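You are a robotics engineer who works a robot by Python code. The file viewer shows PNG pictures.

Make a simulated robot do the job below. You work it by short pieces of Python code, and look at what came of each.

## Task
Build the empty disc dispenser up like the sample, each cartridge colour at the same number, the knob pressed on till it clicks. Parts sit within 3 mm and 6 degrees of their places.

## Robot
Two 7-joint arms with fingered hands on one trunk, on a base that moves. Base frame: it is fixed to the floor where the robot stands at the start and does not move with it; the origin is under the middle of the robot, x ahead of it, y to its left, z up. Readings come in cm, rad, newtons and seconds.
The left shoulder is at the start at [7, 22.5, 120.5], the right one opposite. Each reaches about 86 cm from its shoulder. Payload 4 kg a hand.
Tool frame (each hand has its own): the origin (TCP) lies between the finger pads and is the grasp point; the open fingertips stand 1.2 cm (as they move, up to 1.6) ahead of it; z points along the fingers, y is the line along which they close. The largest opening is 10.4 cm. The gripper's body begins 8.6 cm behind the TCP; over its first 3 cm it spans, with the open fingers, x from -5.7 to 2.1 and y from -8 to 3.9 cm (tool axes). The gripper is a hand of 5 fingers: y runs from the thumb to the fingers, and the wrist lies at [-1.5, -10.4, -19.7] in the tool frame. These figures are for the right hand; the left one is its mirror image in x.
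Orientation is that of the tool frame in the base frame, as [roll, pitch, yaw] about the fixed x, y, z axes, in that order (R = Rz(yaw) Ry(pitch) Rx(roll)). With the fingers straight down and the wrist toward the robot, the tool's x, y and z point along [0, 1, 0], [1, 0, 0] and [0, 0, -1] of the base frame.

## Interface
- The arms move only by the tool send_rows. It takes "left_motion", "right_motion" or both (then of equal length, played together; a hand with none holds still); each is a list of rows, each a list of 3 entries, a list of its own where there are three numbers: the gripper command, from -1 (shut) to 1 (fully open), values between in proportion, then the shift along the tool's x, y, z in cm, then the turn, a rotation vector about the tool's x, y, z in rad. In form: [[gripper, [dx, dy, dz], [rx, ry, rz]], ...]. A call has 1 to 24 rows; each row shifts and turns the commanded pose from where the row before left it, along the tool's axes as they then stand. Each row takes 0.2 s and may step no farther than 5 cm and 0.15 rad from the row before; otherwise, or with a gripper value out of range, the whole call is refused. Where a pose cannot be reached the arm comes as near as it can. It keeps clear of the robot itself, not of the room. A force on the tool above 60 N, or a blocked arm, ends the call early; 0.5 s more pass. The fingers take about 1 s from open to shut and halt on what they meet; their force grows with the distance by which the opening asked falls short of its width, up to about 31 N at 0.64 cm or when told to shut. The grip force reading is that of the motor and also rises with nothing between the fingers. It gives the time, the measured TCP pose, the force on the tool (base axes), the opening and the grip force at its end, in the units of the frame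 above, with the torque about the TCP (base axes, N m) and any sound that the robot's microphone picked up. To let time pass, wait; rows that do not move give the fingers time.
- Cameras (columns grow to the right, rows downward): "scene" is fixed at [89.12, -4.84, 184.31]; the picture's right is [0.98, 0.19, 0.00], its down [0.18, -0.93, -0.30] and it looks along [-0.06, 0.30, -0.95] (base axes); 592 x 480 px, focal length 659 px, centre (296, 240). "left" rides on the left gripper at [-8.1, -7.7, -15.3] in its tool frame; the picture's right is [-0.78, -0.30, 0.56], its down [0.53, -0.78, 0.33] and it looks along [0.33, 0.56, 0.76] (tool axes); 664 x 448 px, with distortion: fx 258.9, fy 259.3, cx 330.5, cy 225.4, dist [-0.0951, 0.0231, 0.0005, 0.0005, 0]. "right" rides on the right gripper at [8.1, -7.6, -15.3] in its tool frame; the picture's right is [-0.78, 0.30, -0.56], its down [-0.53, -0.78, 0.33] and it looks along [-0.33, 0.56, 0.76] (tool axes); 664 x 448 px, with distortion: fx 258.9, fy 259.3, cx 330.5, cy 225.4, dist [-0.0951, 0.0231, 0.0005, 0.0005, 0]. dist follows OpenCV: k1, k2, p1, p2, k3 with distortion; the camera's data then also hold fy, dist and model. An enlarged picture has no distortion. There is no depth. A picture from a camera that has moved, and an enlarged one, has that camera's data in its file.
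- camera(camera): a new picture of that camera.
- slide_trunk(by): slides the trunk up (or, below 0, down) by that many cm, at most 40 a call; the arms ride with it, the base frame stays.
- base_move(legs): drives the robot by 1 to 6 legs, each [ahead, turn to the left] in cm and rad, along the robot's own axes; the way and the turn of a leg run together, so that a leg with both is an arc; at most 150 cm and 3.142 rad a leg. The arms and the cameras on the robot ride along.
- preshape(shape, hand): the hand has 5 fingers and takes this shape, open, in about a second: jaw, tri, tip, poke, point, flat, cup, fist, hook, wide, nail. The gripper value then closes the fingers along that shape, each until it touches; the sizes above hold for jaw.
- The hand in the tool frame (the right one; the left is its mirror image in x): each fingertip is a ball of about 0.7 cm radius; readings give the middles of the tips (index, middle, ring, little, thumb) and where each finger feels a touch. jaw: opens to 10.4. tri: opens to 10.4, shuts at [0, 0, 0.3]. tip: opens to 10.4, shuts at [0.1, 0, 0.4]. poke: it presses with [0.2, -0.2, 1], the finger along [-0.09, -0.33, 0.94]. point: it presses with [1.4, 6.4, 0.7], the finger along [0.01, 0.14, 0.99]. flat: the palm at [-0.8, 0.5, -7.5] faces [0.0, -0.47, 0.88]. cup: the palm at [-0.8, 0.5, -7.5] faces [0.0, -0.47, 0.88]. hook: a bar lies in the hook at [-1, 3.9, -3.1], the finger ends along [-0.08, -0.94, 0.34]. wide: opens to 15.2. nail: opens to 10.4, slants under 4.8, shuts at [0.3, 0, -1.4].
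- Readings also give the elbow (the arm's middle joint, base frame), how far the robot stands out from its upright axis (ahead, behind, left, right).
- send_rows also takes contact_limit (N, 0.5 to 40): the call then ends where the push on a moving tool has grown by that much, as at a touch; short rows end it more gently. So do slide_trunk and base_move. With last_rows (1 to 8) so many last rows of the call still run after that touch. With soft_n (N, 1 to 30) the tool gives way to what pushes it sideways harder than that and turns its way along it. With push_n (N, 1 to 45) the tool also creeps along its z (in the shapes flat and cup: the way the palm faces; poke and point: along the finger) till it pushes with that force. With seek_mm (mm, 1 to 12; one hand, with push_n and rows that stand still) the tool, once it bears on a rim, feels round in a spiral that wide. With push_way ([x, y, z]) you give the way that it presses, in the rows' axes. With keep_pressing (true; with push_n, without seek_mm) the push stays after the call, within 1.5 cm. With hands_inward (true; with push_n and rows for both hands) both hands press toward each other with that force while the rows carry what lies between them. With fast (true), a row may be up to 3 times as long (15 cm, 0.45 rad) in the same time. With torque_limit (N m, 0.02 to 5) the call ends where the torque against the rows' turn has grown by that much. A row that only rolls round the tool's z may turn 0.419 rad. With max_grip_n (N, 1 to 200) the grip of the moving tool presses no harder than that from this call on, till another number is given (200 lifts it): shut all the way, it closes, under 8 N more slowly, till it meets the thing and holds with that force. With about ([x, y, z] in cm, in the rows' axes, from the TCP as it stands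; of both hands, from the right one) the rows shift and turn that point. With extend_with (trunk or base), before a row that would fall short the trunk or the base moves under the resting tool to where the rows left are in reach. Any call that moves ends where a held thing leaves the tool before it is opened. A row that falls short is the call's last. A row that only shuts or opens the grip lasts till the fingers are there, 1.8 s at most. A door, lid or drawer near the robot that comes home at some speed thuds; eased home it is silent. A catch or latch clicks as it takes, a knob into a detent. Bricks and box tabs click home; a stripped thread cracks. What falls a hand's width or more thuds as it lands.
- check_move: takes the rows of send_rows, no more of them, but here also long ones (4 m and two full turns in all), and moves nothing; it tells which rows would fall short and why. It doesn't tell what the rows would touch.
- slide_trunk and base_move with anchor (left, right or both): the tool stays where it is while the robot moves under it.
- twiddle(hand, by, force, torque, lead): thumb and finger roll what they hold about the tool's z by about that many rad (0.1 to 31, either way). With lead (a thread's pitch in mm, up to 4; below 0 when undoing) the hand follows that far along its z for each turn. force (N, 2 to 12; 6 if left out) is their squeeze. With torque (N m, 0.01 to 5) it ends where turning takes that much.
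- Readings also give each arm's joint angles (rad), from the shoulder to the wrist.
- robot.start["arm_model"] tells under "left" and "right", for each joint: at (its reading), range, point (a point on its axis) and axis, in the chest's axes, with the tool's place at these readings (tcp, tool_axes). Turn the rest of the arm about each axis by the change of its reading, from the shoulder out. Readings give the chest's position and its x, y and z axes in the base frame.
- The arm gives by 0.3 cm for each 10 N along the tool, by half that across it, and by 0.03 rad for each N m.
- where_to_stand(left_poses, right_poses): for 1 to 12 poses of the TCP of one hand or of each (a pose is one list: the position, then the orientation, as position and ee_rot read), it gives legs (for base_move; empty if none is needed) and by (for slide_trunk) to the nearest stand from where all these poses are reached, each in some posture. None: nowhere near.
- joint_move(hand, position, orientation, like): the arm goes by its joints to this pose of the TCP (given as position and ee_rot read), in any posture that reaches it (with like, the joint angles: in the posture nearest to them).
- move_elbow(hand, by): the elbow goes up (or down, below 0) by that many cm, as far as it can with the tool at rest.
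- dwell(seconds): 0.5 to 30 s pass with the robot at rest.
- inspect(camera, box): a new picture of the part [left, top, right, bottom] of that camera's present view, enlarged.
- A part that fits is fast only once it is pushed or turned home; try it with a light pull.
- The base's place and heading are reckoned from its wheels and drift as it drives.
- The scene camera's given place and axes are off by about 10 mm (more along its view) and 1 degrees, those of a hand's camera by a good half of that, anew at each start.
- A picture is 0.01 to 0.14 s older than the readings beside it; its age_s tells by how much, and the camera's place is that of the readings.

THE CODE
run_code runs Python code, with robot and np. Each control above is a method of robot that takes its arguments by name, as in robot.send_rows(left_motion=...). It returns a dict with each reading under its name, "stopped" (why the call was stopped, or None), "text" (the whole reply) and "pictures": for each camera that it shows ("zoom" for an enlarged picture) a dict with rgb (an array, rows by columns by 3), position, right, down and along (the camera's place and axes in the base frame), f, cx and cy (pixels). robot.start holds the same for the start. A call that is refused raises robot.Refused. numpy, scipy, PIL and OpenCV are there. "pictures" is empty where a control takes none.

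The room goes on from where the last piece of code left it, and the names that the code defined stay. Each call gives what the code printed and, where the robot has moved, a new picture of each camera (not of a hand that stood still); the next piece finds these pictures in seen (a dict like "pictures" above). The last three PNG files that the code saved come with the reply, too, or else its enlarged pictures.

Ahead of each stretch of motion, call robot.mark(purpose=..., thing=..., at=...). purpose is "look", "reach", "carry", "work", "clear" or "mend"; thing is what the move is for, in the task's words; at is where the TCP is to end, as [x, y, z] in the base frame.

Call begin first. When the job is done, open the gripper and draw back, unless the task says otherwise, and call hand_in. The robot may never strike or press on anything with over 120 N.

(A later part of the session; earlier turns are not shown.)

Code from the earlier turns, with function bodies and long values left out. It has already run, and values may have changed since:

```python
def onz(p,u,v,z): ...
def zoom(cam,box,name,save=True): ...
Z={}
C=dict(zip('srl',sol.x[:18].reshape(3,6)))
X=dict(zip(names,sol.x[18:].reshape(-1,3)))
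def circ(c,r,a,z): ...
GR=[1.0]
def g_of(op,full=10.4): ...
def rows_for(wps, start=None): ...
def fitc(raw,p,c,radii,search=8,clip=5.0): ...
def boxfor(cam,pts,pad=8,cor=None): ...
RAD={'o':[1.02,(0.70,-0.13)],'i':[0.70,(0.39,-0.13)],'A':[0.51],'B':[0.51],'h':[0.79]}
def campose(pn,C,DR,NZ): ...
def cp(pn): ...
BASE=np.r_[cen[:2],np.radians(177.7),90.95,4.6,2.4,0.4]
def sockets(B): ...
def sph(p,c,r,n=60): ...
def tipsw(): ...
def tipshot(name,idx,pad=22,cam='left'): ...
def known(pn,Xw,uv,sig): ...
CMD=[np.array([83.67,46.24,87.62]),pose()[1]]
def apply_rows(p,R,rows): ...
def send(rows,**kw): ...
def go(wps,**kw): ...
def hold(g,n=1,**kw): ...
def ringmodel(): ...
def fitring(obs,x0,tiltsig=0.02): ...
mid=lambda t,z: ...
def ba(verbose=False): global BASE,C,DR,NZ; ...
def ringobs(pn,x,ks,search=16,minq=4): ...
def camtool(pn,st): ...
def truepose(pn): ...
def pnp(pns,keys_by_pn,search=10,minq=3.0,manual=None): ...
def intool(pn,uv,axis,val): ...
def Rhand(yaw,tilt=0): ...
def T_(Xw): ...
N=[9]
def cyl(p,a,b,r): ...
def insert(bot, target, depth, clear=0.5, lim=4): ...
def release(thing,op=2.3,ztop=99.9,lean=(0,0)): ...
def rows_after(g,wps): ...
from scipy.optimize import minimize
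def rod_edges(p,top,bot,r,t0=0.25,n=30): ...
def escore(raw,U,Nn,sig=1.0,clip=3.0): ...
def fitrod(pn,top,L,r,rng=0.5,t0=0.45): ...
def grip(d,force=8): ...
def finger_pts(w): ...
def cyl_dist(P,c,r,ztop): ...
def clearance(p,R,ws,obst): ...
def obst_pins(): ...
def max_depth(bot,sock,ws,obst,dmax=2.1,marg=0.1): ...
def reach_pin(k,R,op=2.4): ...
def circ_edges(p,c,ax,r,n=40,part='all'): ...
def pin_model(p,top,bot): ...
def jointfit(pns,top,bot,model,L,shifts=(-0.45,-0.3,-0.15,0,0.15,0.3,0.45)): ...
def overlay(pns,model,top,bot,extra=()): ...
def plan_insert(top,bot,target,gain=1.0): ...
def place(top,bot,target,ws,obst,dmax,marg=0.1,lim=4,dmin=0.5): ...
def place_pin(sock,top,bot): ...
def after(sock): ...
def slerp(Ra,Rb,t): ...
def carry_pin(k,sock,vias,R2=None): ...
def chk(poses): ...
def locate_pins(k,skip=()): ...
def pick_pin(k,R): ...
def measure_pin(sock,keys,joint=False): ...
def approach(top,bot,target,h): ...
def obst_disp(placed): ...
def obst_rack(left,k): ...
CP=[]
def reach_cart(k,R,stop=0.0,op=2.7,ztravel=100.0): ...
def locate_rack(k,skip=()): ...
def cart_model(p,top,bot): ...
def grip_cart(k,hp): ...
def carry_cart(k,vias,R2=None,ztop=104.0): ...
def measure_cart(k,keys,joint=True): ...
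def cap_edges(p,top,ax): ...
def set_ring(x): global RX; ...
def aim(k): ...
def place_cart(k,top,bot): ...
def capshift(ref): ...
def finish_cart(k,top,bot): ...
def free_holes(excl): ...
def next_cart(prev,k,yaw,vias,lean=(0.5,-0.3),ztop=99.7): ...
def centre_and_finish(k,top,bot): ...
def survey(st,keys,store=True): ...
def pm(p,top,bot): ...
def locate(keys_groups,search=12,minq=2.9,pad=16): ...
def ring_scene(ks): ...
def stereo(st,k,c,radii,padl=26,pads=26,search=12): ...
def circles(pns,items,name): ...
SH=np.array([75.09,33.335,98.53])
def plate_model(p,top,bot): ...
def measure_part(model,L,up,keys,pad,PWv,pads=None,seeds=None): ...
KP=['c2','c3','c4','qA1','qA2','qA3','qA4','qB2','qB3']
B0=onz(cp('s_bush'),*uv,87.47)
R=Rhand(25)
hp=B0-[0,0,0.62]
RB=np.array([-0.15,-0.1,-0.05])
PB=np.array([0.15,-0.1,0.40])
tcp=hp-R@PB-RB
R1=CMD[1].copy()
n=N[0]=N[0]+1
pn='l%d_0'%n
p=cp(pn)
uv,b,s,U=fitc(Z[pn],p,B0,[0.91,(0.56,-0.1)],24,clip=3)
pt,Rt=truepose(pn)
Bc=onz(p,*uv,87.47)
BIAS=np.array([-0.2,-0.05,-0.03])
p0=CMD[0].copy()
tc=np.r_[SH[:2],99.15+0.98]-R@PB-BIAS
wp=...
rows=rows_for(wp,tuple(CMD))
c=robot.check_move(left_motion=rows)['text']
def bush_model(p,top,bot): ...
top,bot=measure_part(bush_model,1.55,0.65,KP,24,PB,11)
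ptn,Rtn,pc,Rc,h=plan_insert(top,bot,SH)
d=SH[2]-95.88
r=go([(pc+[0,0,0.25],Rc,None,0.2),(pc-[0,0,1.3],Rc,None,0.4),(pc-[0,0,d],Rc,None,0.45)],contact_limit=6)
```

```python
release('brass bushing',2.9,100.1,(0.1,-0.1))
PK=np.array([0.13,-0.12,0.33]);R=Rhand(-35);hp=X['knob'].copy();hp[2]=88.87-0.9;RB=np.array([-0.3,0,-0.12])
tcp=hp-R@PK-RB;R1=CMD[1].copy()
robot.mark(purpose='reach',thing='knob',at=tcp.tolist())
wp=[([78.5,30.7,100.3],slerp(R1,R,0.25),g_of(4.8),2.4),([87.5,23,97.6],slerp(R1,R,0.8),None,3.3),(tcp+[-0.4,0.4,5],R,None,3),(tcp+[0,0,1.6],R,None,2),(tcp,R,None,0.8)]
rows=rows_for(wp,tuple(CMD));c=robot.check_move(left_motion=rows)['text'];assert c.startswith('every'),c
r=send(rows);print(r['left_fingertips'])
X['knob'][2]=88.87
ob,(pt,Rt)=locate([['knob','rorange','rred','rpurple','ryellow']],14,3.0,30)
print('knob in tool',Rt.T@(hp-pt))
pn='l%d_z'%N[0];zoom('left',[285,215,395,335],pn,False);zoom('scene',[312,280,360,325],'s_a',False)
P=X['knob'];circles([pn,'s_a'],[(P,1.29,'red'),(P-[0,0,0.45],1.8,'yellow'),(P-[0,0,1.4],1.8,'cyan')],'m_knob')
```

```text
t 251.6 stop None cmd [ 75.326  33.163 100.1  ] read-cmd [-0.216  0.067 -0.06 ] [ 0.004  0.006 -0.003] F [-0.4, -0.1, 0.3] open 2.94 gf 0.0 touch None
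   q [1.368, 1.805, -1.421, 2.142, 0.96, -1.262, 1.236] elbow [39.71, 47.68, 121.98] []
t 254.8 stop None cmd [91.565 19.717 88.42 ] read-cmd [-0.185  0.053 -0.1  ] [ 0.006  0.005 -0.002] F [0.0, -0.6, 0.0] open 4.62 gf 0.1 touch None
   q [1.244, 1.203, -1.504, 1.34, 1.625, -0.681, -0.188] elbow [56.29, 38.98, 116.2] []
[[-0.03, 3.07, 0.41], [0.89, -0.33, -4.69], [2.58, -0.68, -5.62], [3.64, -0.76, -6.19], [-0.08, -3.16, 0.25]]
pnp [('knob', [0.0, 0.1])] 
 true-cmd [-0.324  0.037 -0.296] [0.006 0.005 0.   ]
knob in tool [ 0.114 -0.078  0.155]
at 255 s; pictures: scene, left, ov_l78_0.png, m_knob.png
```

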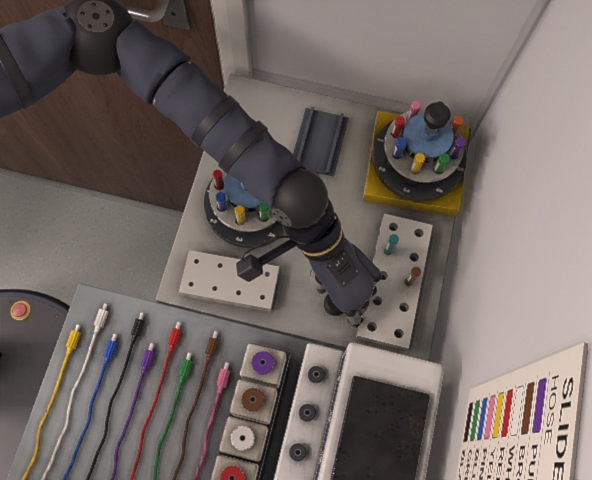

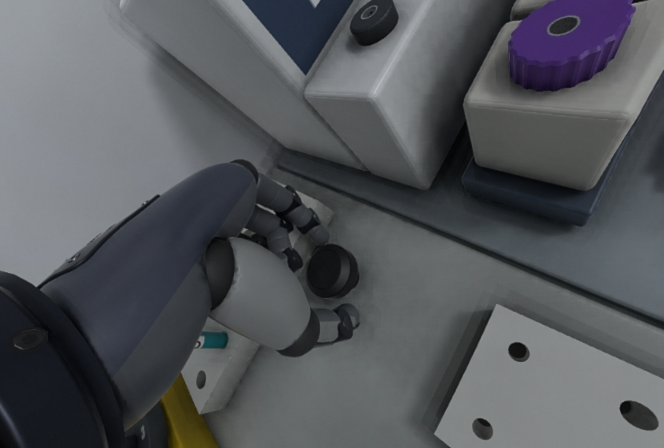

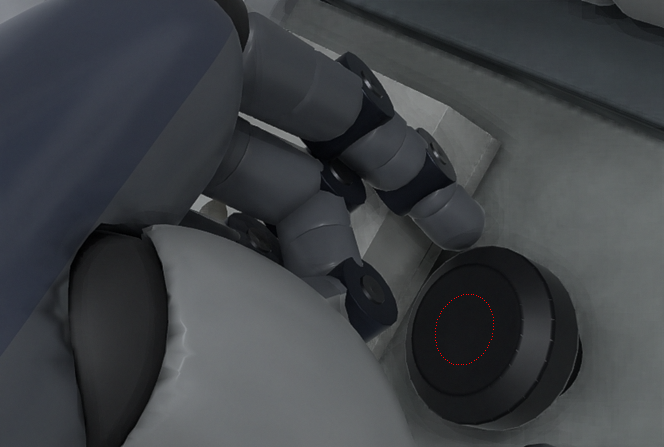

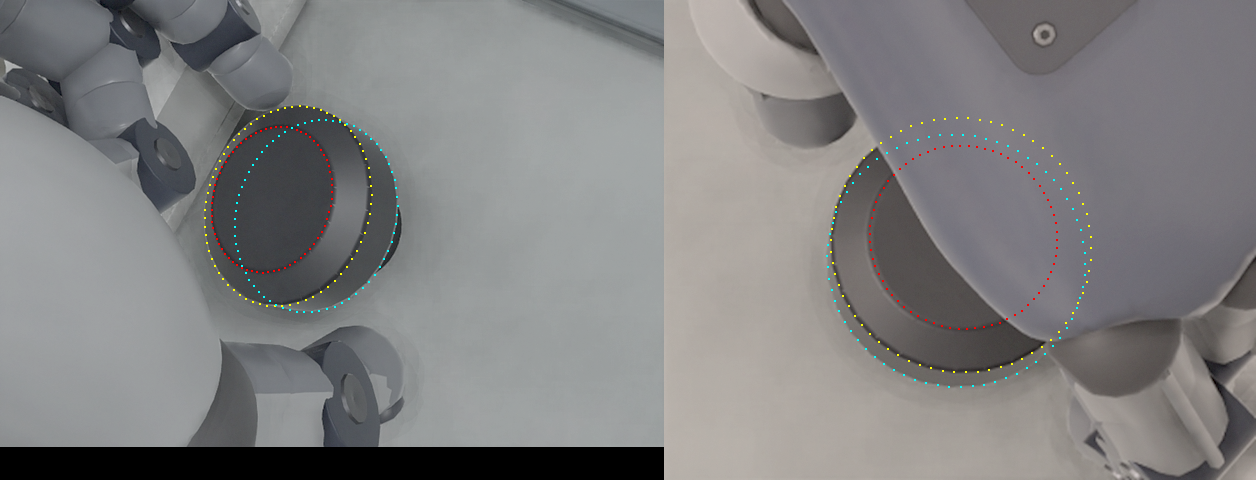

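```python
ob,(pt,Rt)=locate([['knob','qA4','qB4','qB3','rgreen']],14,3.0,30)
hp[2]=88.87-0.85;e=hp-(pt+Rt@PK);print('correction',e);assert np.linalg.norm(e)<0.4
r=grip(e,18);assert r['left_touch'] and r['left_touch'][0] and r['left_touch'][4]
BIAS=np.array([-0.2,-0.05,-0.03]);p0=CMD[0].copy();R2=Rhand(10)
tc=np.r_[SH[:2],99.1+2.15]-R2@PK-BIAS
robot.mark(purpose='carry',thing='knob',at=(tc-[0,0,1.3]).tolist())
wp=[(p0+[0,0,1.2],R,None,0.6),(p0+[-0.2,0.2,6],R,None,2.5),([89,22,99.3],slerp(R,R2,0.25),None,3),([84.5,25.7,102.4],slerp(R,R2,0.55),None,3.2),([77,32,103],slerp(R,R2,0.97),None,3.3),(tc+[0.2,-0.15,0.7],R2,None,1.8),(tc,R2,None,0.8)]
rows=rows_for(wp,tuple(CMD));c=robot.check_move(left_motion=rows)['text'];assert c.startswith('every'),c
r=send(rows)
def knob_model(p,top,bot):
    ax=(bot-top)/np.linalg.norm(bot-top)
    E=[circ_edges(p,top,ax,1.29,40),circ_edges(p,top+0.45*ax,ax,1.8,48),circ_edges(p,top+1.4*ax,ax,1.8,24,'near'),circ_edges(p,bot,ax,1.0,16,'near')]
    return np.concatenate([e[0] for e in E]),np.concatenate([e[1] for e in E])
top,bot=measure_part(knob_model,3.0,0.85,KP,34,PK,16)
```

```text
pnp [('knob', [0.9, -0.4]), ('qA4', [-0.6, 0.2]), ('qB4', [0.0, 0.0]), ('qB3', [0.1, 0.1]), ('rgreen', [-0.0, 0.0])] 
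 true-cmd [-0.371  0.046 -0.229] [ 0.007  0.005 -0.001]
correction [ 0.072 -0.048  0.157]
t 255.7 stop None cmd [91.637 19.669 88.577] read-cmd [-0.237 -0.049 -0.067] [ 0.006  0.005 -0.002] F [0.0, 0.5, 0.1] open 2.9 gf 15.5 touch [[-0.16, 1.72, 0.5], None, None, None, [-0.06, -1.8, 0.32]]
   q [1.248, 1.203, -1.503, 1.342, 1.621, -0.688, -0.185] elbow [56.18, 38.98, 116.28] []
t 259.2 stop None cmd [ 75.431  33.278 101.61 ] read-cmd [-0.071 -0.028  0.11 ] [ 0.004 -0.002 -0.006] F [0.8, -0.7, -0.5] open 2.86 gf 18.0 touch [[-0.29, 1.81, 0.42], None, None, None, [-0.24, -1.74, 0.31]]
   q [1.477, 1.864, -1.461, 2.091, 1.131, -1.119, 0.853] elbow [37.63, 48.25, 121.03] []
pnp [('c2', [0.5, 2.0]), ('c3', [-0.1, 0.3]), ('c4', [0.3, -0.2]), ('qA1', [-0.4, 0.2]), ('qA2', [-0.2, -0.2]), ('qA3', [-0.0, -0.4]), ('qA4', [0.3, -0.2]), ('qB2', [-0.2, -0.0]), ('qB3', [-0.0, -0.4])] 
 true-cmd [-0.134 -0.058 -0.008] [ 0.003 -0.    -0.004]
joint [np.float64(1.65), np.float64(2.31)] top [ 75.29   33.182 102.088] lean [-0.031  0.058 -2.999]
joint [np.float64(2.09), np.float64(2.2)] top [ 75.272  33.13  102.163] lean [ 0.148  0.002 -2.996]
joint [np.float64(1.79), np.float64(1.99)] top [ 75.316  33.154 102.104] lean [-0.092  0.128 -2.996]
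joint [np.float64(0.91), np.float64(0.93)] top [ 75.097  33.532 102.043] lean [ 0.07   0.033 -2.999]
joint [np.float64(2.23), np.float64(2.24)] top [ 75.286  33.128 102.16 ] lean [ 0.045 -0.041 -2.999]
top-nominal [ 0.13  -0.201  0.038] lean [ 0.045 -0.041 -2.999] end-shaft [ 0.241 -0.248  0.631]
at 259 s; pictures: scene, left, ov_l79_0.png, ov_l80_0.png, ov_joint.png
```

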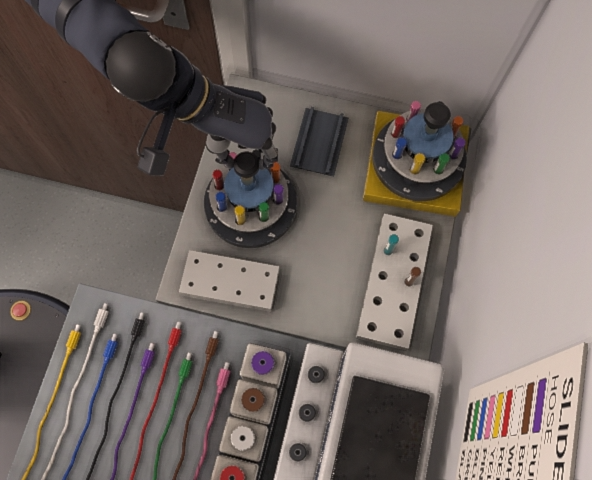

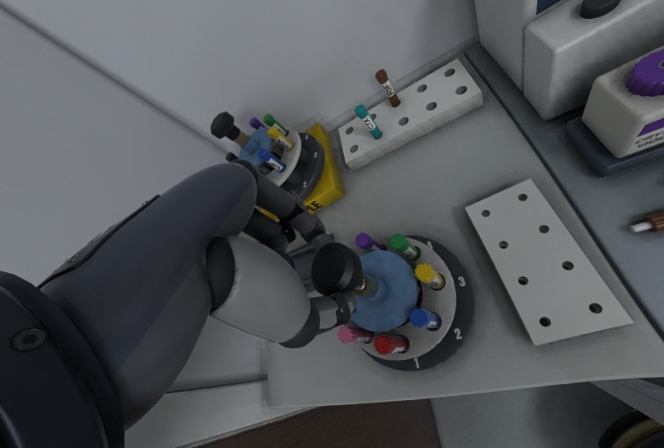

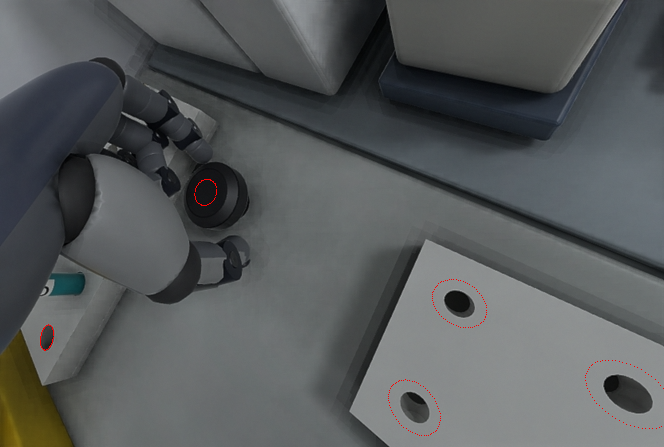

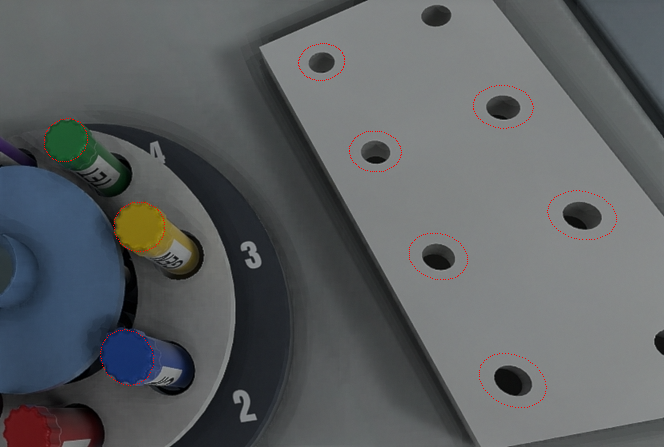

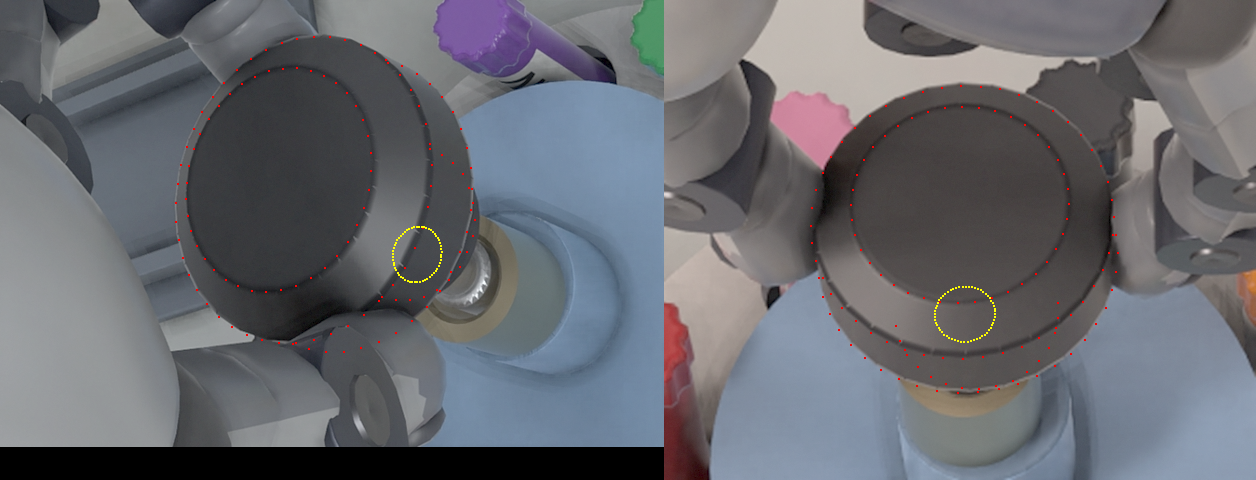

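```python
KD=np.array([1.29,0.45,1.8,1.4,1.0,3.0])
def knob_edges(p,top,ax,D):
    E=[circ_edges(p,top,ax,D[0],40),circ_edges(p,top+D[1]*ax,ax,D[2],48),circ_edges(p,top+D[3]*ax,ax,D[2],24,'near')]
    u,n=circ_edges(p,top+D[5]*ax,ax,D[4],25,'near');E.append((u[7:18],n[7:18]))
    return np.concatenate([e[0] for e in E]),np.concatenate([e[1] for e in E])
pics=['l70_m','l78_z','r_knob','s_blue'];P_=[cp(a) for a in pics];dn=np.array([0,0,-1.])
def f(x,sig):
    D=x[:6];return -sum(escore(Z[a],*knob_edges(p,X['knob']+np.r_[x[6+2*i:8+2*i],0],dn,D),sig,2.0) for i,(a,p) in enumerate(zip(pics,P_)))
x=np.r_[KD,np.zeros(8)]
for sig in(3.0,2.0,1.2):
    x=minimize(f,x,args=(sig,),method='Powell',bounds=[(v-.2,v+.2) for v in x],options=dict(xtol=.003,ftol=1e-4,maxiter=4)).x if False else minimize(f,x,args=(sig,),method='L-BFGS-B',options=dict(eps=.004,maxiter=40)).x
    print(x,f(x,sig))
KD=x[:6]
def knob_model(p,top,bot): return knob_edges(p,top,(bot-top)/np.linalg.norm(bot-top),KD)
pns=['l80_z','s_80']
for dx,dy in((0,0),(.1,0),(0,.1),(-.1,0),(0,-.1)): t_,b_=jointfit(pns,top,top+[dx,dy,-3],knob_model,KD[5],(0,))
top,bot=jointfit(pns,top,top+[0,0,-3],knob_model,KD[5],(-.1,0,.1));overlay(pns,knob_model,top,bot,[(SH,0.37)]);print(bot-SH)
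```

```text
[ 1.328  0.34   1.761  1.399  1.018  3.006  0.003 -0.003 -0.018 -0.028  0.1   -0.056 -0.078 -0.049] -6.48320783346783
[ 1.32   0.338  1.762  1.4    1.02   3.007  0.003 -0.001 -0.012 -0.036  0.1   -0.062 -0.075 -0.05 ] -6.982276768496384
[ 1.319  0.331  1.77   1.401  1.024  3.009  0.009  0.001 -0.007 -0.032  0.1   -0.066 -0.069 -0.056] -7.265195429354896
joint [np.float64(2.57), np.float64(2.4)] top [ 75.309  33.132 102.132] lean [ 0.018 -0.07  -3.008]
joint [np.float64(2.06), np.float64(2.44)] top [ 75.298  33.138 102.133] lean [ 0.112 -0.012 -3.007]
joint [np.float64(2.23), np.float64(2.11)] top [ 75.313  33.126 102.111] lean [ 0.082  0.047 -3.007]
joint [np.float64(2.54), np.float64(2.43)] top [ 75.31   33.131 102.133] lean [ 0.001 -0.07  -3.008]
joint [np.float64(2.53), np.float64(2.43)] top [ 75.31   33.132 102.133] lean [ 0.002 -0.071 -3.008]
joint [np.float64(2.57), np.float64(2.4)] top [ 75.309  33.132 102.132] lean [ 0.018 -0.07  -3.008]
[ 0.237 -0.272  0.594]
at 259 s; pictures: ov_joint.png
```

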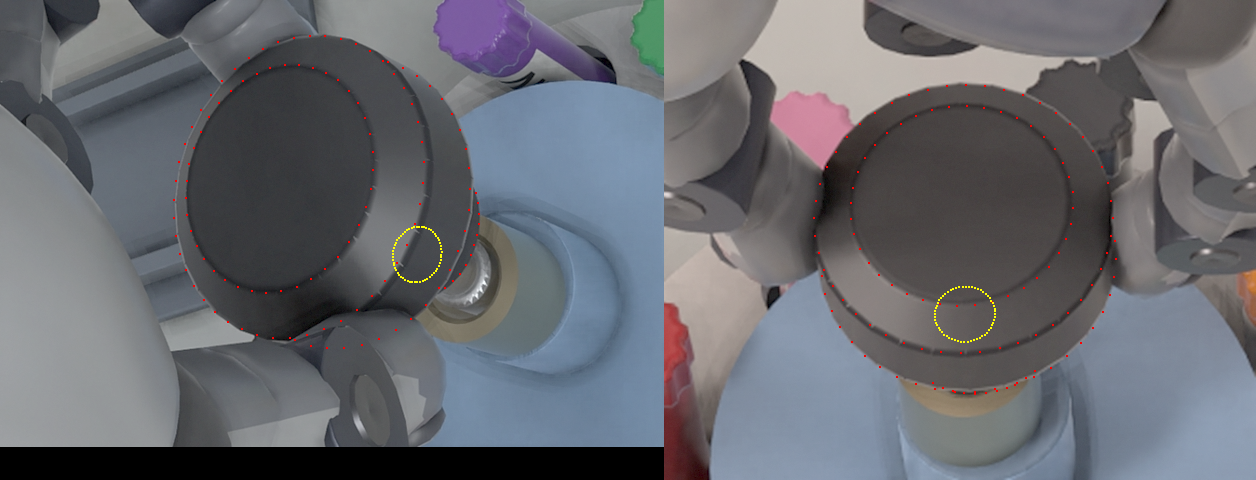

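```python
r=approach(top,bot,SH,0.22)
def measure_knob(prev_tool):
    ob,(pt,Rt)=locate([KP],14,3.6,20);n=N[0]
    top0=pt+Rt@prev_tool[0];bot0=pt+Rt@prev_tool[1]
    pn='l%d_z'%n;zoom('left',boxfor('left',[top0,bot0],34,C['l']),pn,False)
    sn='s_%d'%n;zoom('scene',boxfor('scene',[top0,bot0],16,C['s']),sn,False)
    top,bot=jointfit([pn,sn],top0,bot0,knob_model,KD[5],(-.12,0,.12));overlay([pn,sn],knob_model,top,bot,[(SH,0.37)])
    print('moved in hand',top-top0,'end-shaft',bot-SH);return top,bot
pt,Rt=truepose('l80_z');KT=(Rt.T@(top-pt),Rt.T@(bot-pt))
top,bot=measure_knob(KT)
if np.linalg.norm((bot-SH)[:2])<0.17:
    ptn,Rtn,pc,Rc,h=plan_insert(top,bot,SH);PC=pc.copy()
    r=go([(pc+[0,0,0.1],Rc,None,0.15),(pc-[0,0,1.15],Rc,None,0.15)],contact_limit=4);print(r['text'][:400]);print('depth',PC[2]-CMD[0][2])
    top,bot=measure_knob(KT)
```

```text
t 259.7 stop None cmd [ 75.208  33.493 101.239] read-cmd [-0.148  0.037 -0.049] [ 0.009  0.003 -0.005] F [-0.2, -0.9, 0.4] open 2.86 gf 17.8 touch [[-0.24, 1.7, 0.48], None, None, None, [-0.3, -1.82, 0.32]]
   q [1.466, 1.861, -1.464, 2.1, 1.103, -1.131, 0.862] elbow [37.79, 48.29, 121.37] []
pnp [('c2', [0.4, 2.4]), ('c3', [-0.2, 0.3]), ('c4', [0.1, -0.3]), ('qA1', [-0.3, 0.2]), ('qA2', [-0.0, -0.2]), ('qA3', [-0.0, -0.4]), ('qA4', [0.2, -0.0]), ('qB2', [-0.0, -0.1]), ('qB3', [-0.1, -0.3])] 
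 true-cmd [-0.133 -0.021 -0.077] [ 0.008 -0.    -0.004]
joint [np.float64(2.62), np.float64(2.27)] top [ 75.099  33.36  101.673] lean [-0.016  0.051 -3.008]
moved in hand [ 0.007 -0.008 -0.016] end-shaft [-0.007  0.076  0.135]
t 262.1 stop None cmd [75.202 33.459 99.953] read-cmd [-0.002  0.041  0.057] [ 0.008  0.002 -0.005] F [-0.2, 0.4, 3.3] open 2.86 gf 17.7 touch [[-0.21, 1.78, 0.38], None, None, None, [-0.37, -1.85, 0.28]]
   q [1.45, 1.869, -1.492, 2.098, 1.089, -1.079, 0.88] elbow [37.38, 48.34, 121.37] []
time_s: 262.1
left_position: [75.2, 33.5, 100.01]
left_ee_rot: [-3.141, -0.015, 1.74]
left_wrist_force: [-0.2, 0.4, 3.3]
left_wrist_torque: [0.02, -0.03, 0.02]
left_opening: 2.86
left_finger_force: 17.7
left_shape: tip
left_fingertips: [[-0.22, 2.08, 0.41], [0.87, -0.18, -5.84], [2.45, -0.41, -6.65], [3.63, -0.54, -7.11], [-0.19, -2.23, 0.33]]
left_touch: [[-0.21, 1.78, 0.38], -, -, -, [-0.37, -1.
depth 1.1500000000000057
pnp [('c2', [0.5, 1.8]), ('c3', [-0.3, 0.0]), ('c4', [0.3, -0.2]), ('qA1', [-0.4, 0.3]), ('qA2', [-0.2, -0.1]), ('qA3', [-0.1, -0.4]), ('qA4', [0.3, -0.1]), ('qB2', [-0.1, -0.1]), ('qB3', [0.1, -0.3])] 
 true-cmd [-0.202 -0.031  0.065] [ 0.007  0.    -0.003]
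joint [np.float64(2.57), np.float64(2.56)] top [ 75.024  33.337 100.551] lean [ 0.026 -0.011 -3.009]
moved in hand [0.011 0.002 0.004] end-shaft [-0.04  -0.009 -0.988]
at 262 s; pictures: scene, left, ov_l81_0.png, ov_l82_0.png, ov_joint.png
```

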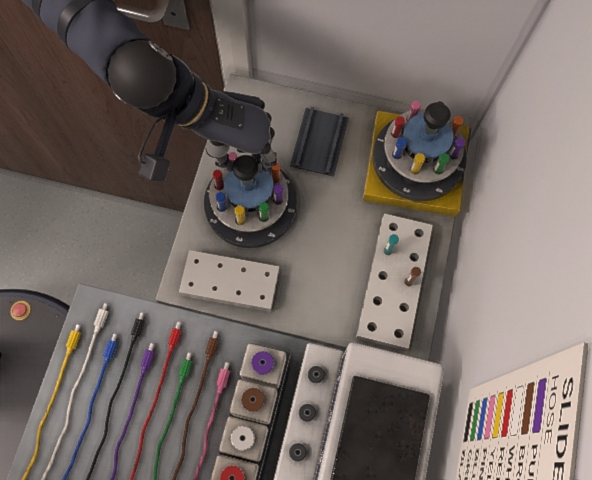

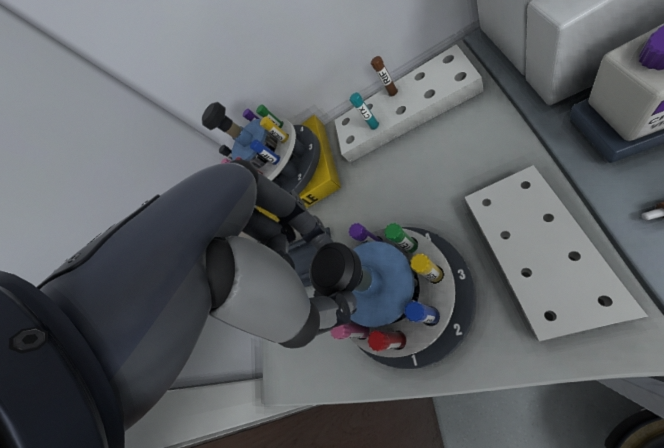

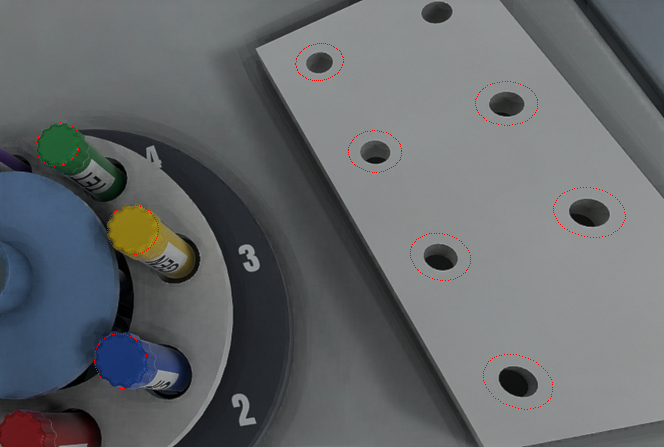

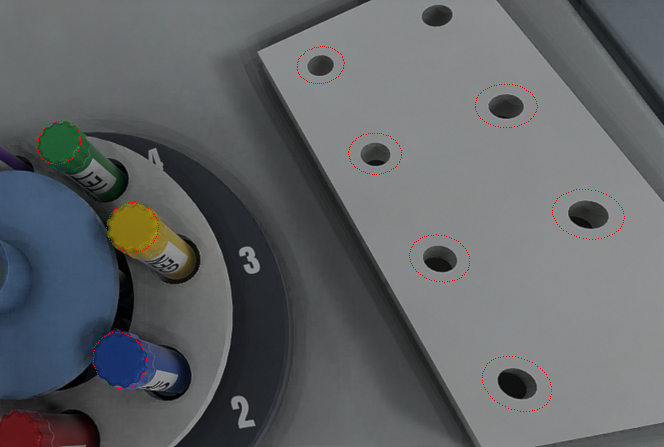

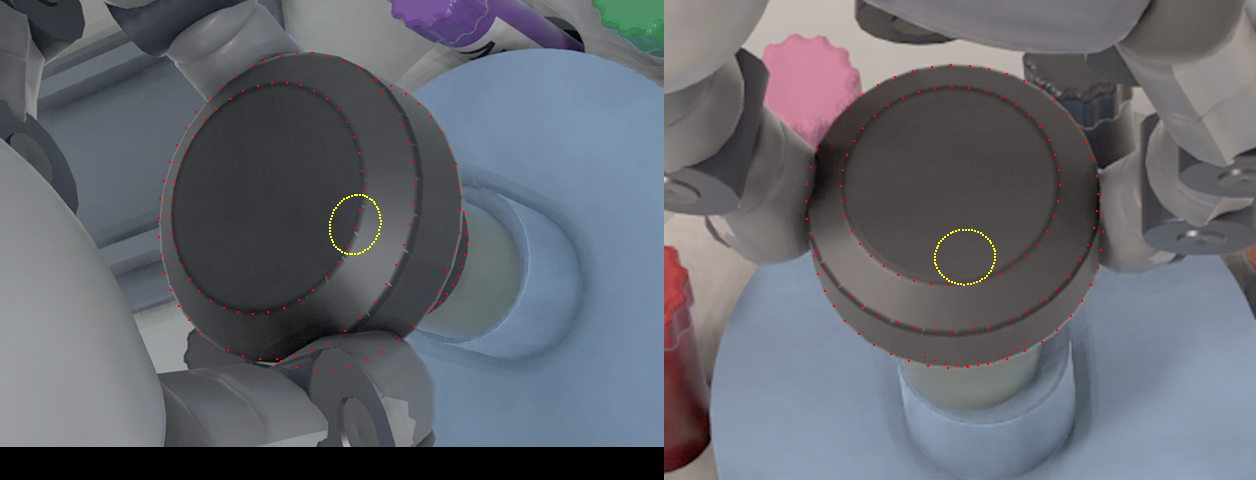

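```python
robot.mark(purpose='work',thing='knob',at=(CMD[0]-[0,0,0.5]).tolist())
p0=CMD[0].copy();Rc=CMD[1].copy()
r=go([(p0-[0,0,0.55],Rc,None,0.14)],contact_limit=22,max_grip_n=26);print(r['text'])
```

```text
t 263.2 stop None cmd [75.202 33.459 99.403] read-cmd [-0.122  0.051  0.527] [ 0.008 -0.003 -0.004] F [1.4, 2.4, 9.4] open 2.69 gf 26.0 touch [[-0.08, 1.81, 0.36], None, None, None, [-0.19, -1.73, 0.28]]
   q [1.445, 1.869, -1.499, 2.1, 1.079, -1.066, 0.888] elbow [37.38, 48.34, 121.37] [('heard', 'snap')]
time_s: 263.2
left_position: [75.08, 33.51, 99.93]
left_ee_rot: [3.137, -0.014, 1.741]
left_wrist_force: [1.4, 2.4, 9.4]
left_wrist_torque: [-0.04, -0.01, -0.03]
left_opening: 2.69
left_finger_force: 26.0
left_shape: tip
left_fingertips: [[-0.08, 2.2, 0.42], [0.87, -0.18, -5.84], [2.45, -0.41, -6.65], [3.63, -0.54, -7.11], [-0.05, -2.21, 0.18]]
left_touch: [[-0.08, 1.81, 0.36], -, -, -, [-0.19, -1.73, 0.28]]
left_joint angles: [1.445, 1.869, -1.499, 2.1, 1.079, -1.066, 0.888]
left_elbow: [37.38, 48.34, 121.37]
right_position: [60.18, -20.47, 115.53]
right_ee_rot: [-3.14, -0.003, 1.222]
right_wrist_force: [-0.1, 0.2, 0.3]
right_wrist_torque: [0.01, -0.01, -0.04]
right_opening: 10.36
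right_finger_force: 0.0
right_shape: jaw
right_fingertips: [[0.6, 5.85, 0.29], [-1.15, 5.91, 0.44], [-2.71, 5.84, -0.08], [-4.2, 5.76, -1.9], [0.03, -5.94, 0.16]]
right_joint angles: [2.602, 0.302, -2.101, 2.079, 1.728, -1.045, 1.635]
right_elbow: [32.21, -40.36, 147.3]
left joints allow a turn about the tool's z of: [3.491, -1.396]
trunk travel left (down, up): [-69.9, 24.1]
robot x, y, heading: [19.73, -3.34, -0.347]
stands out: [51.6, 27.0, 60.4, 37.7]
chest position: [19.48, -3.44, 120.29]
chest axes: [[0.9401, -0.3409, 0.0008], [0.3409, 0.9401, 0.0006], [-0.0009, -0.0003, 1.0]]
heard: snap
at 263 s; pictures: scene
```

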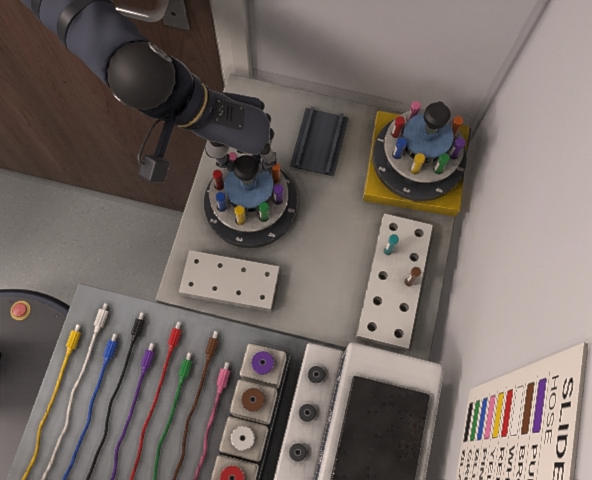

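```python
robot.mark(purpose='work',thing='knob',at=(CMD[0]+[0,0,0.7]).tolist())
p0=CMD[0].copy()
rows=rows_for([(p0+[0,0,0.70],Rc,None,0.24)],tuple(CMD))+[[-1,[0,0,0],[0,0,0]]]*3
r=send(rows);print(r.get('left_mean force'))
top,bot=measure_knob(KT)
```

```text
t 264.5 stop None cmd [ 75.202  33.459 100.103] read-cmd [-0.072  0.101 -0.103] [ 0.007  0.003 -0.006] F [0.16, -0.1, -0.32] open 2.59 gf 26.1 touch [[-0.14, 1.75, 0.45], None, None, None, [-0.2, -1.8, 0.31]]
   q [1.445, 1.869, -1.491, 2.098, 1.089, -1.075, 0.881] elbow [37.38, 48.34, 121.37] []
[0.16, -0.1, -0.32]
pnp [('c2', [0.4, 2.5]), ('c3', [-0.2, 0.1]), ('c4', [0.2, -0.0]), ('qA1', [-0.4, 0.3]), ('qA2', [-0.1, -0.1]), ('qA3', [-0.0, -0.4]), ('qA4', [0.2, -0.3]), ('qB2', [-0.1, -0.1]), ('qB3', [0.0, -0.4])] 
 true-cmd [-0.181 -0.031 -0.194] [ 0.007  0.003 -0.005]
joint [np.float64(2.5), np.float64(2.45)] top [ 75.086  33.402 100.44 ] lean [ 0.016 -0.028 -3.009]
moved in hand [0.05  0.067 0.002] end-shaft [ 0.012  0.039 -1.098]
at 265 s; pictures: scene, ov_l83_0.png, ov_joint.png
```

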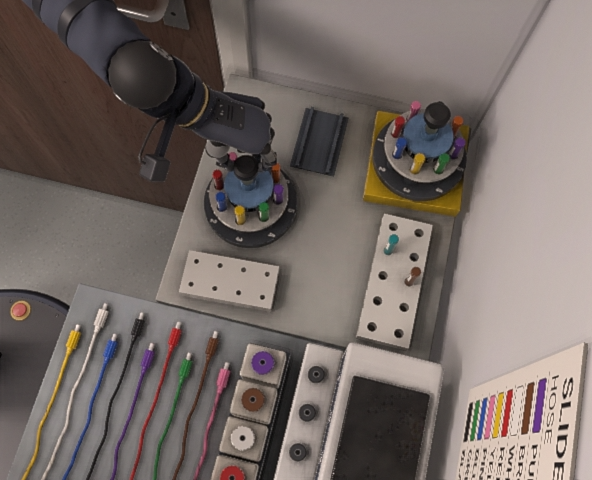

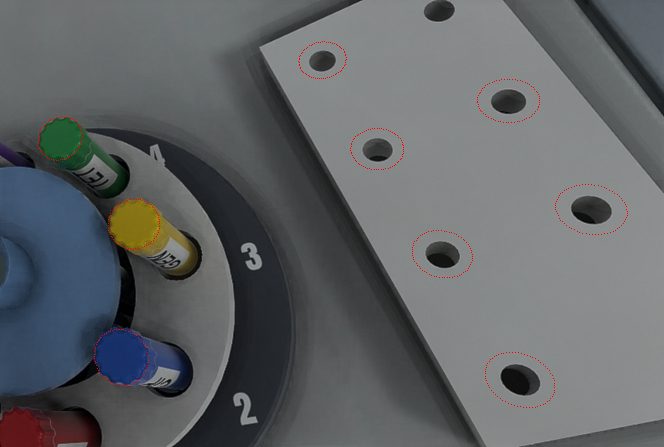

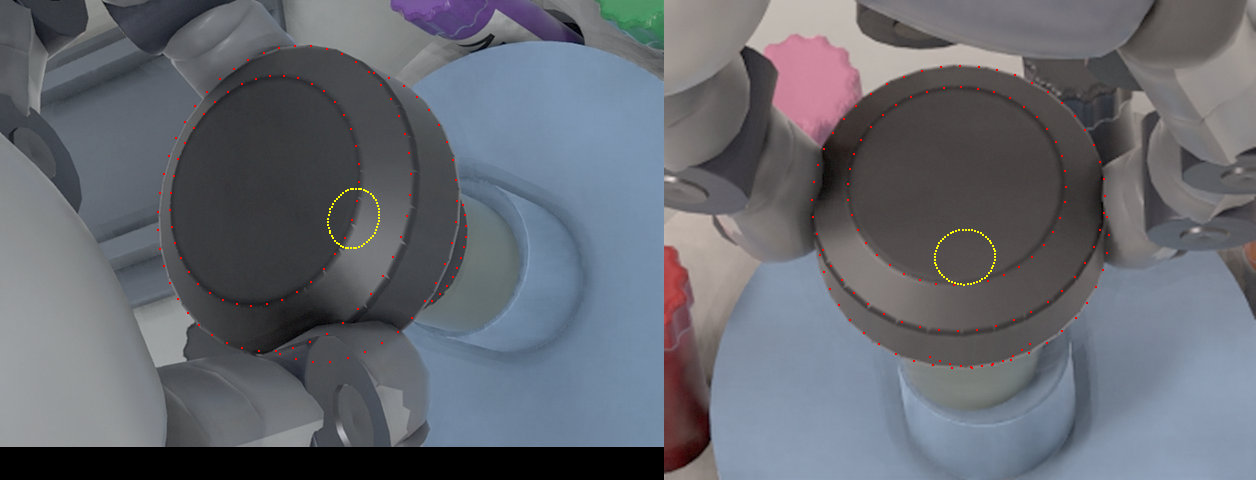

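```python
p0=CMD[0].copy()
rows=rows_for([(p0+[0,0,0.16],Rc,None,0.16)],tuple(CMD))+[[-1,[0,0,0],[0,0,0]]]*3
r=send(rows);print(r.get('left_mean force'))
top,bot=measure_knob(KT)
```

```text
t 265.7 stop None cmd [ 75.202  33.459 100.263] read-cmd [-0.072  0.111 -0.223] [ 0.007  0.003 -0.006] F [-0.22, -0.51, -4.37] open 2.53 gf 25.9 touch [[-0.21, 1.79, 0.4], None, None, None, [-0.16, -1.82, 0.36]]
   q [1.445, 1.871, -1.489, 2.1, 1.091, -1.077, 0.88] elbow [37.77, 48.27, 121.3] []
[-0.22, -0.51, -4.37]
pnp [('c2', [0.6, 2.5]), ('c3', [-0.2, 0.3]), ('c4', [0.0, -0.1]), ('qA1', [-0.5, 0.2]), ('qA2', [-0.2, -0.1]), ('qA3', [0.0, -0.4]), ('qA4', [0.4, -0.2]), ('qB2', [-0.1, -0.0]), ('qB3', [0.1, -0.3])] 
 true-cmd [-0.173 -0.02  -0.307] [ 0.007  0.003 -0.005]
joint [np.float64(2.61), np.float64(2.61)] top [ 75.07   33.382 100.492] lean [ 0.001 -0.034 -3.009]
moved in hand [0.026 0.036 0.007] end-shaft [-0.019  0.013 -1.047]
at 266 s; pictures: scene, ov_l84_0.png, ov_joint.png
```

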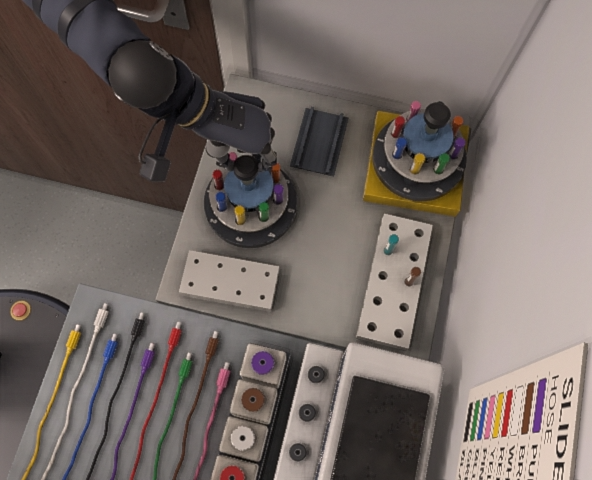

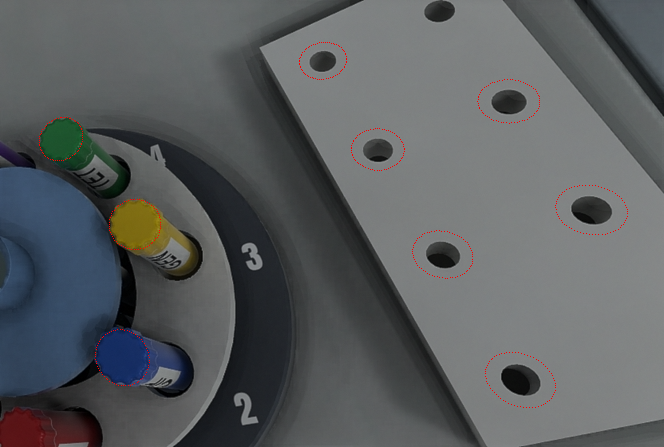

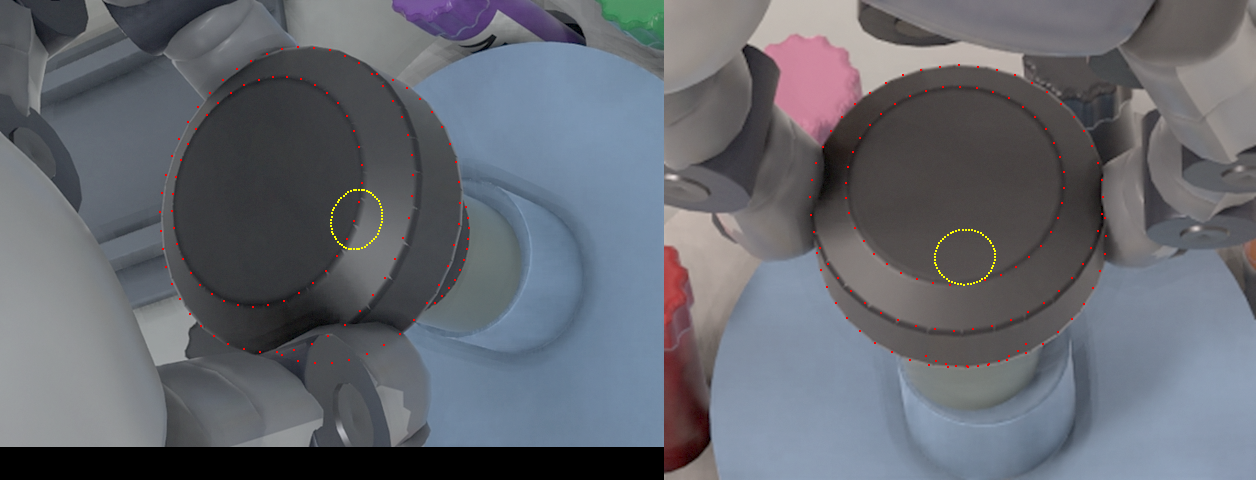

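```python
p0=CMD[0].copy();end=np.array([73.0,35.0,110.0])
robot.mark(purpose='clear',thing='knob',at=end.tolist())
rows=[[-1,(Rc.T@[0,0,-0.15]).tolist(),[0,0,0]],[g_of(5.0),[0,0,0],[0,0,0]]]
GR[0]=g_of(5.0)
rows+=rows_for([(p0+[0,0,1.3],Rc,g_of(5.6),1.5),(p0+[-0.2,0.2,4],Rc,g_of(7.5),2.8),(end,Rc,1.0,2.4)],(p0-[0,0,0.15],Rc))
r=send(rows,max_grip_n=200)
ob,(pt,Rt)=locate([KP],14,3.6,20);st='l%d'%N[0]
survey(st,['c%d'%k for k in range(1,9)],False)
zoom('scene',[195,135,305,250],'fin_s');zoom('left',boxfor('left',[np.r_[SH[:2],100.5],np.r_[SH[:2],87]],62,C['l']),st+'_f')
```

```text
t 268.4 stop None cmd [ 73.  35. 110.] read-cmd [-0.09 -0.18 -0.07] [ 0.007  0.003 -0.005] F [1.0, 0.2, -0.1] open 9.47 gf 0.2 touch None
   q [1.576, 1.908, -1.255, 2.093, 1.306, -1.363, 0.705] elbow [36.04, 48.17, 120.99] []
pnp [('c2', [0.2, 2.2]), ('c3', [-0.2, 0.6]), ('c4', [0.0, -0.0]), ('qA1', [-0.3, 0.2]), ('qA2', [-0.2, -0.2]), ('qA3', [-0.1, -0.6]), ('qA4', [0.3, -0.3]), ('qB2', [0.0, -0.1]), ('qB3', [0.1, -0.3])] 
 true-cmd [-0.172 -0.196 -0.059] [ 0.007  0.001 -0.002]
c1 z 95.12 lean [-0.033  0.039] 0.02 [np.float64(3.8), np.float64(3.7)]
c2 z 95.12 lean [ 0.06  -0.016] 0.01 [np.float64(3.7), np.float64(3.5)]
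c3 z 95.1 lean [ 0.057 -0.012] 0.01 [np.float64(3.8), np.float64(3.8)]
c4 z 95.09 lean [0.028 0.006] 0.0 [np.float64(3.3), np.float64(3.4)]
c5 z 95.09 lean [0.057 0.013] 0.01 [np.float64(3.4), np.float64(3.1)]
c6 z 95.06 lean [-0.007  0.114] 0.02 [np.float64(3.2), np.float64(3.6)]
c7 z 95.03 lean [0.029 0.06 ] 0.01 [np.float64(3.5), np.float64(2.8)]
c8 z 94.97 lean [-0.043  0.111] 0.01 [np.float64(3.2), np.float64(3.3)]
at 272 s; pictures: scene, left, ov_s_v.png, fin_s.png, l85_f.png
```

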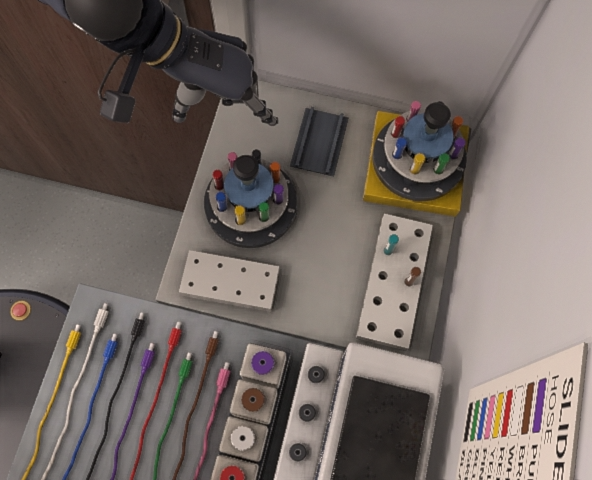

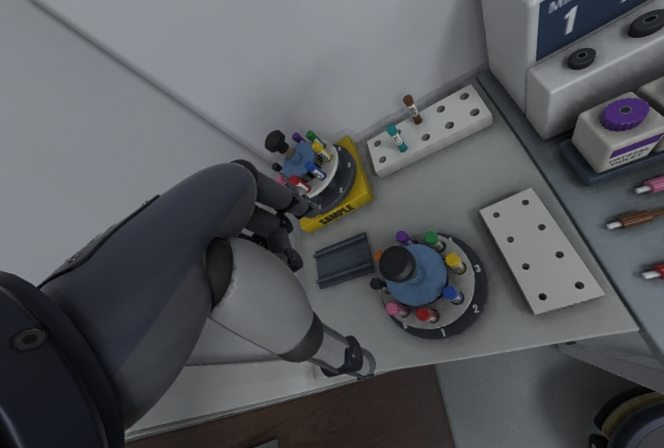

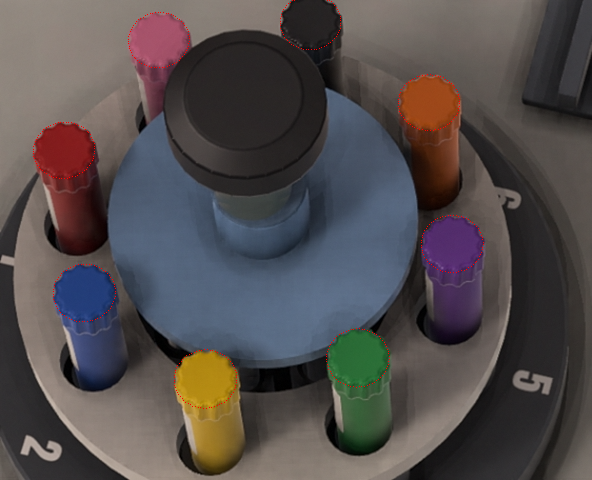

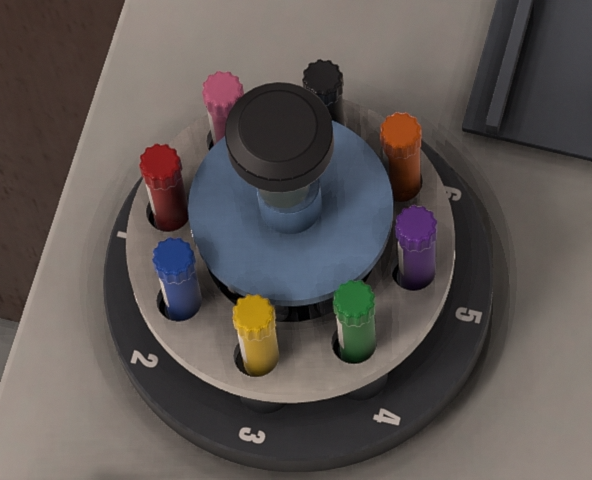

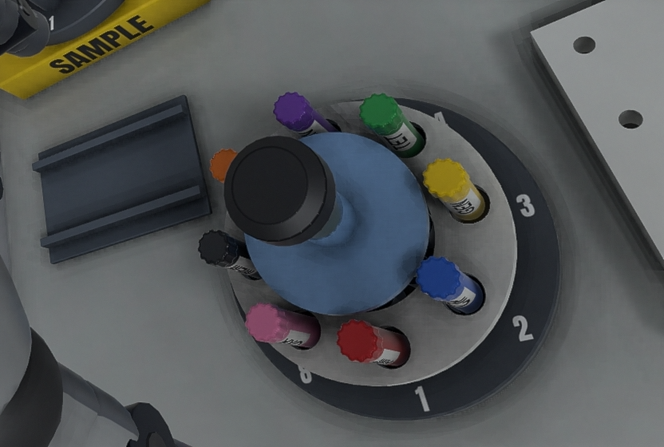

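```python
kr=[1.32,(1.77,-0.33)]
K1,pns=stereo(st,'knob',np.r_[SH[:2],100.45],kr,24,16,12)
P1,pns=stereo(st,'plate',np.r_[SH[:2],93.98],[3.57],42,28,10)
c0=np.array([99.6,45.4,103.3])
K2,pns=stereo(st,'sample knob',c0,kr,20,18,30);circles(pns,[(K2,1.32,'red')],'m_knob')
cs=[]
for k in(1,2,3,4):
    a=2.962+(k-1)*np.pi/4;P,pns=stereo(st,'sample c%d'%k,circ(K2,4.6,a,K2[2]-5.35),[0.71],12,9,20);cs.append(P[2])
print('knob over cartridge tops: built',K1[2]-95.09,'sample',K2[2]-np.median(cs),'| knob off axis',K1[:2]-BASE[:2],'plate off axis',P1[:2]-BASE[:2])
```

```text
[-1.375  2.875] 2.74 [ 1.5   -7.875] 2.61 knob [ 75.078  33.39  100.444] [0.03, 0.03]
[-0.5   -1.125] 2.18 [ 3.75  -1.375] 2.18 plate [75.136 33.366 93.948] [0.02, 0.02]
[-16.75  -3.75] 1.61 [  2.625 -11.875] 1.39 sample knob [ 99.573  45.47  103.512] [0.05, 0.05]
[2.875 5.75 ] 2.49 [-2.25   9.125] 2.23 sample c1 [95.045 46.298 98.055] [0.04, 0.04]
[2.875 3.875] 2.16 [-1.25 10.  ] 1.91 sample c2 [95.803 42.84  98.069] [0.03, 0.03]
[1.125 4.125] 2.55 [1.    9.875] 2.18 sample c3 [98.788 40.95  98.059] [0.04, 0.04]
[-0.375  3.5  ] 2.5 [-0.875  8.625] 1.81 sample c4 [102.208  41.69   98.095] [0.05, 0.05]
knob over cartridge tops: built 5.35404075487881 sample 5.448705980269125 | knob off axis [-0.006  0.06 ] plate off axis [0.052 0.036]
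at 279 s; pictures: m_knob.png
```

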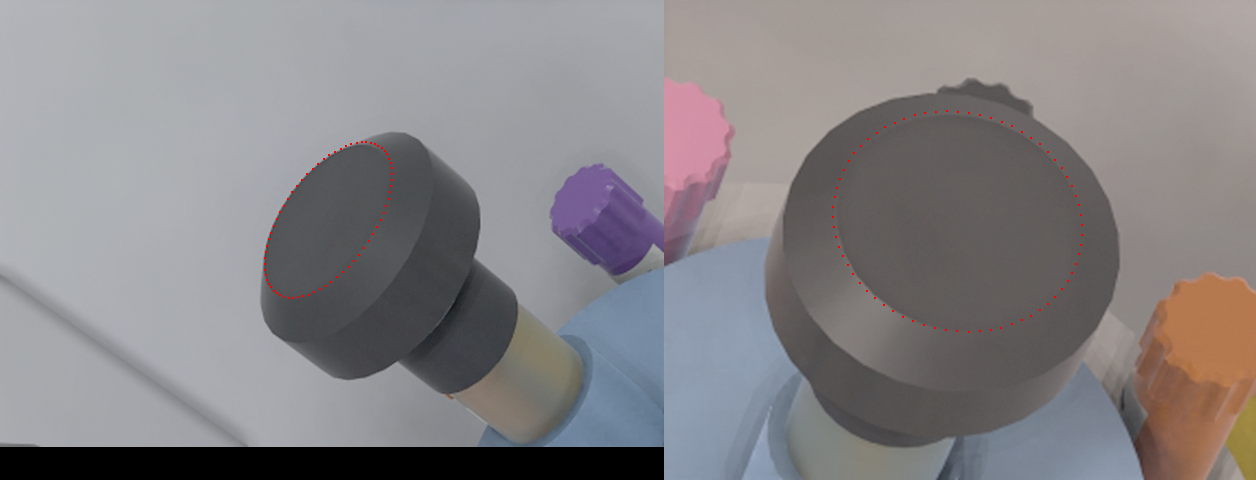

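Request:
hand_in()

```text
Handed in.
```

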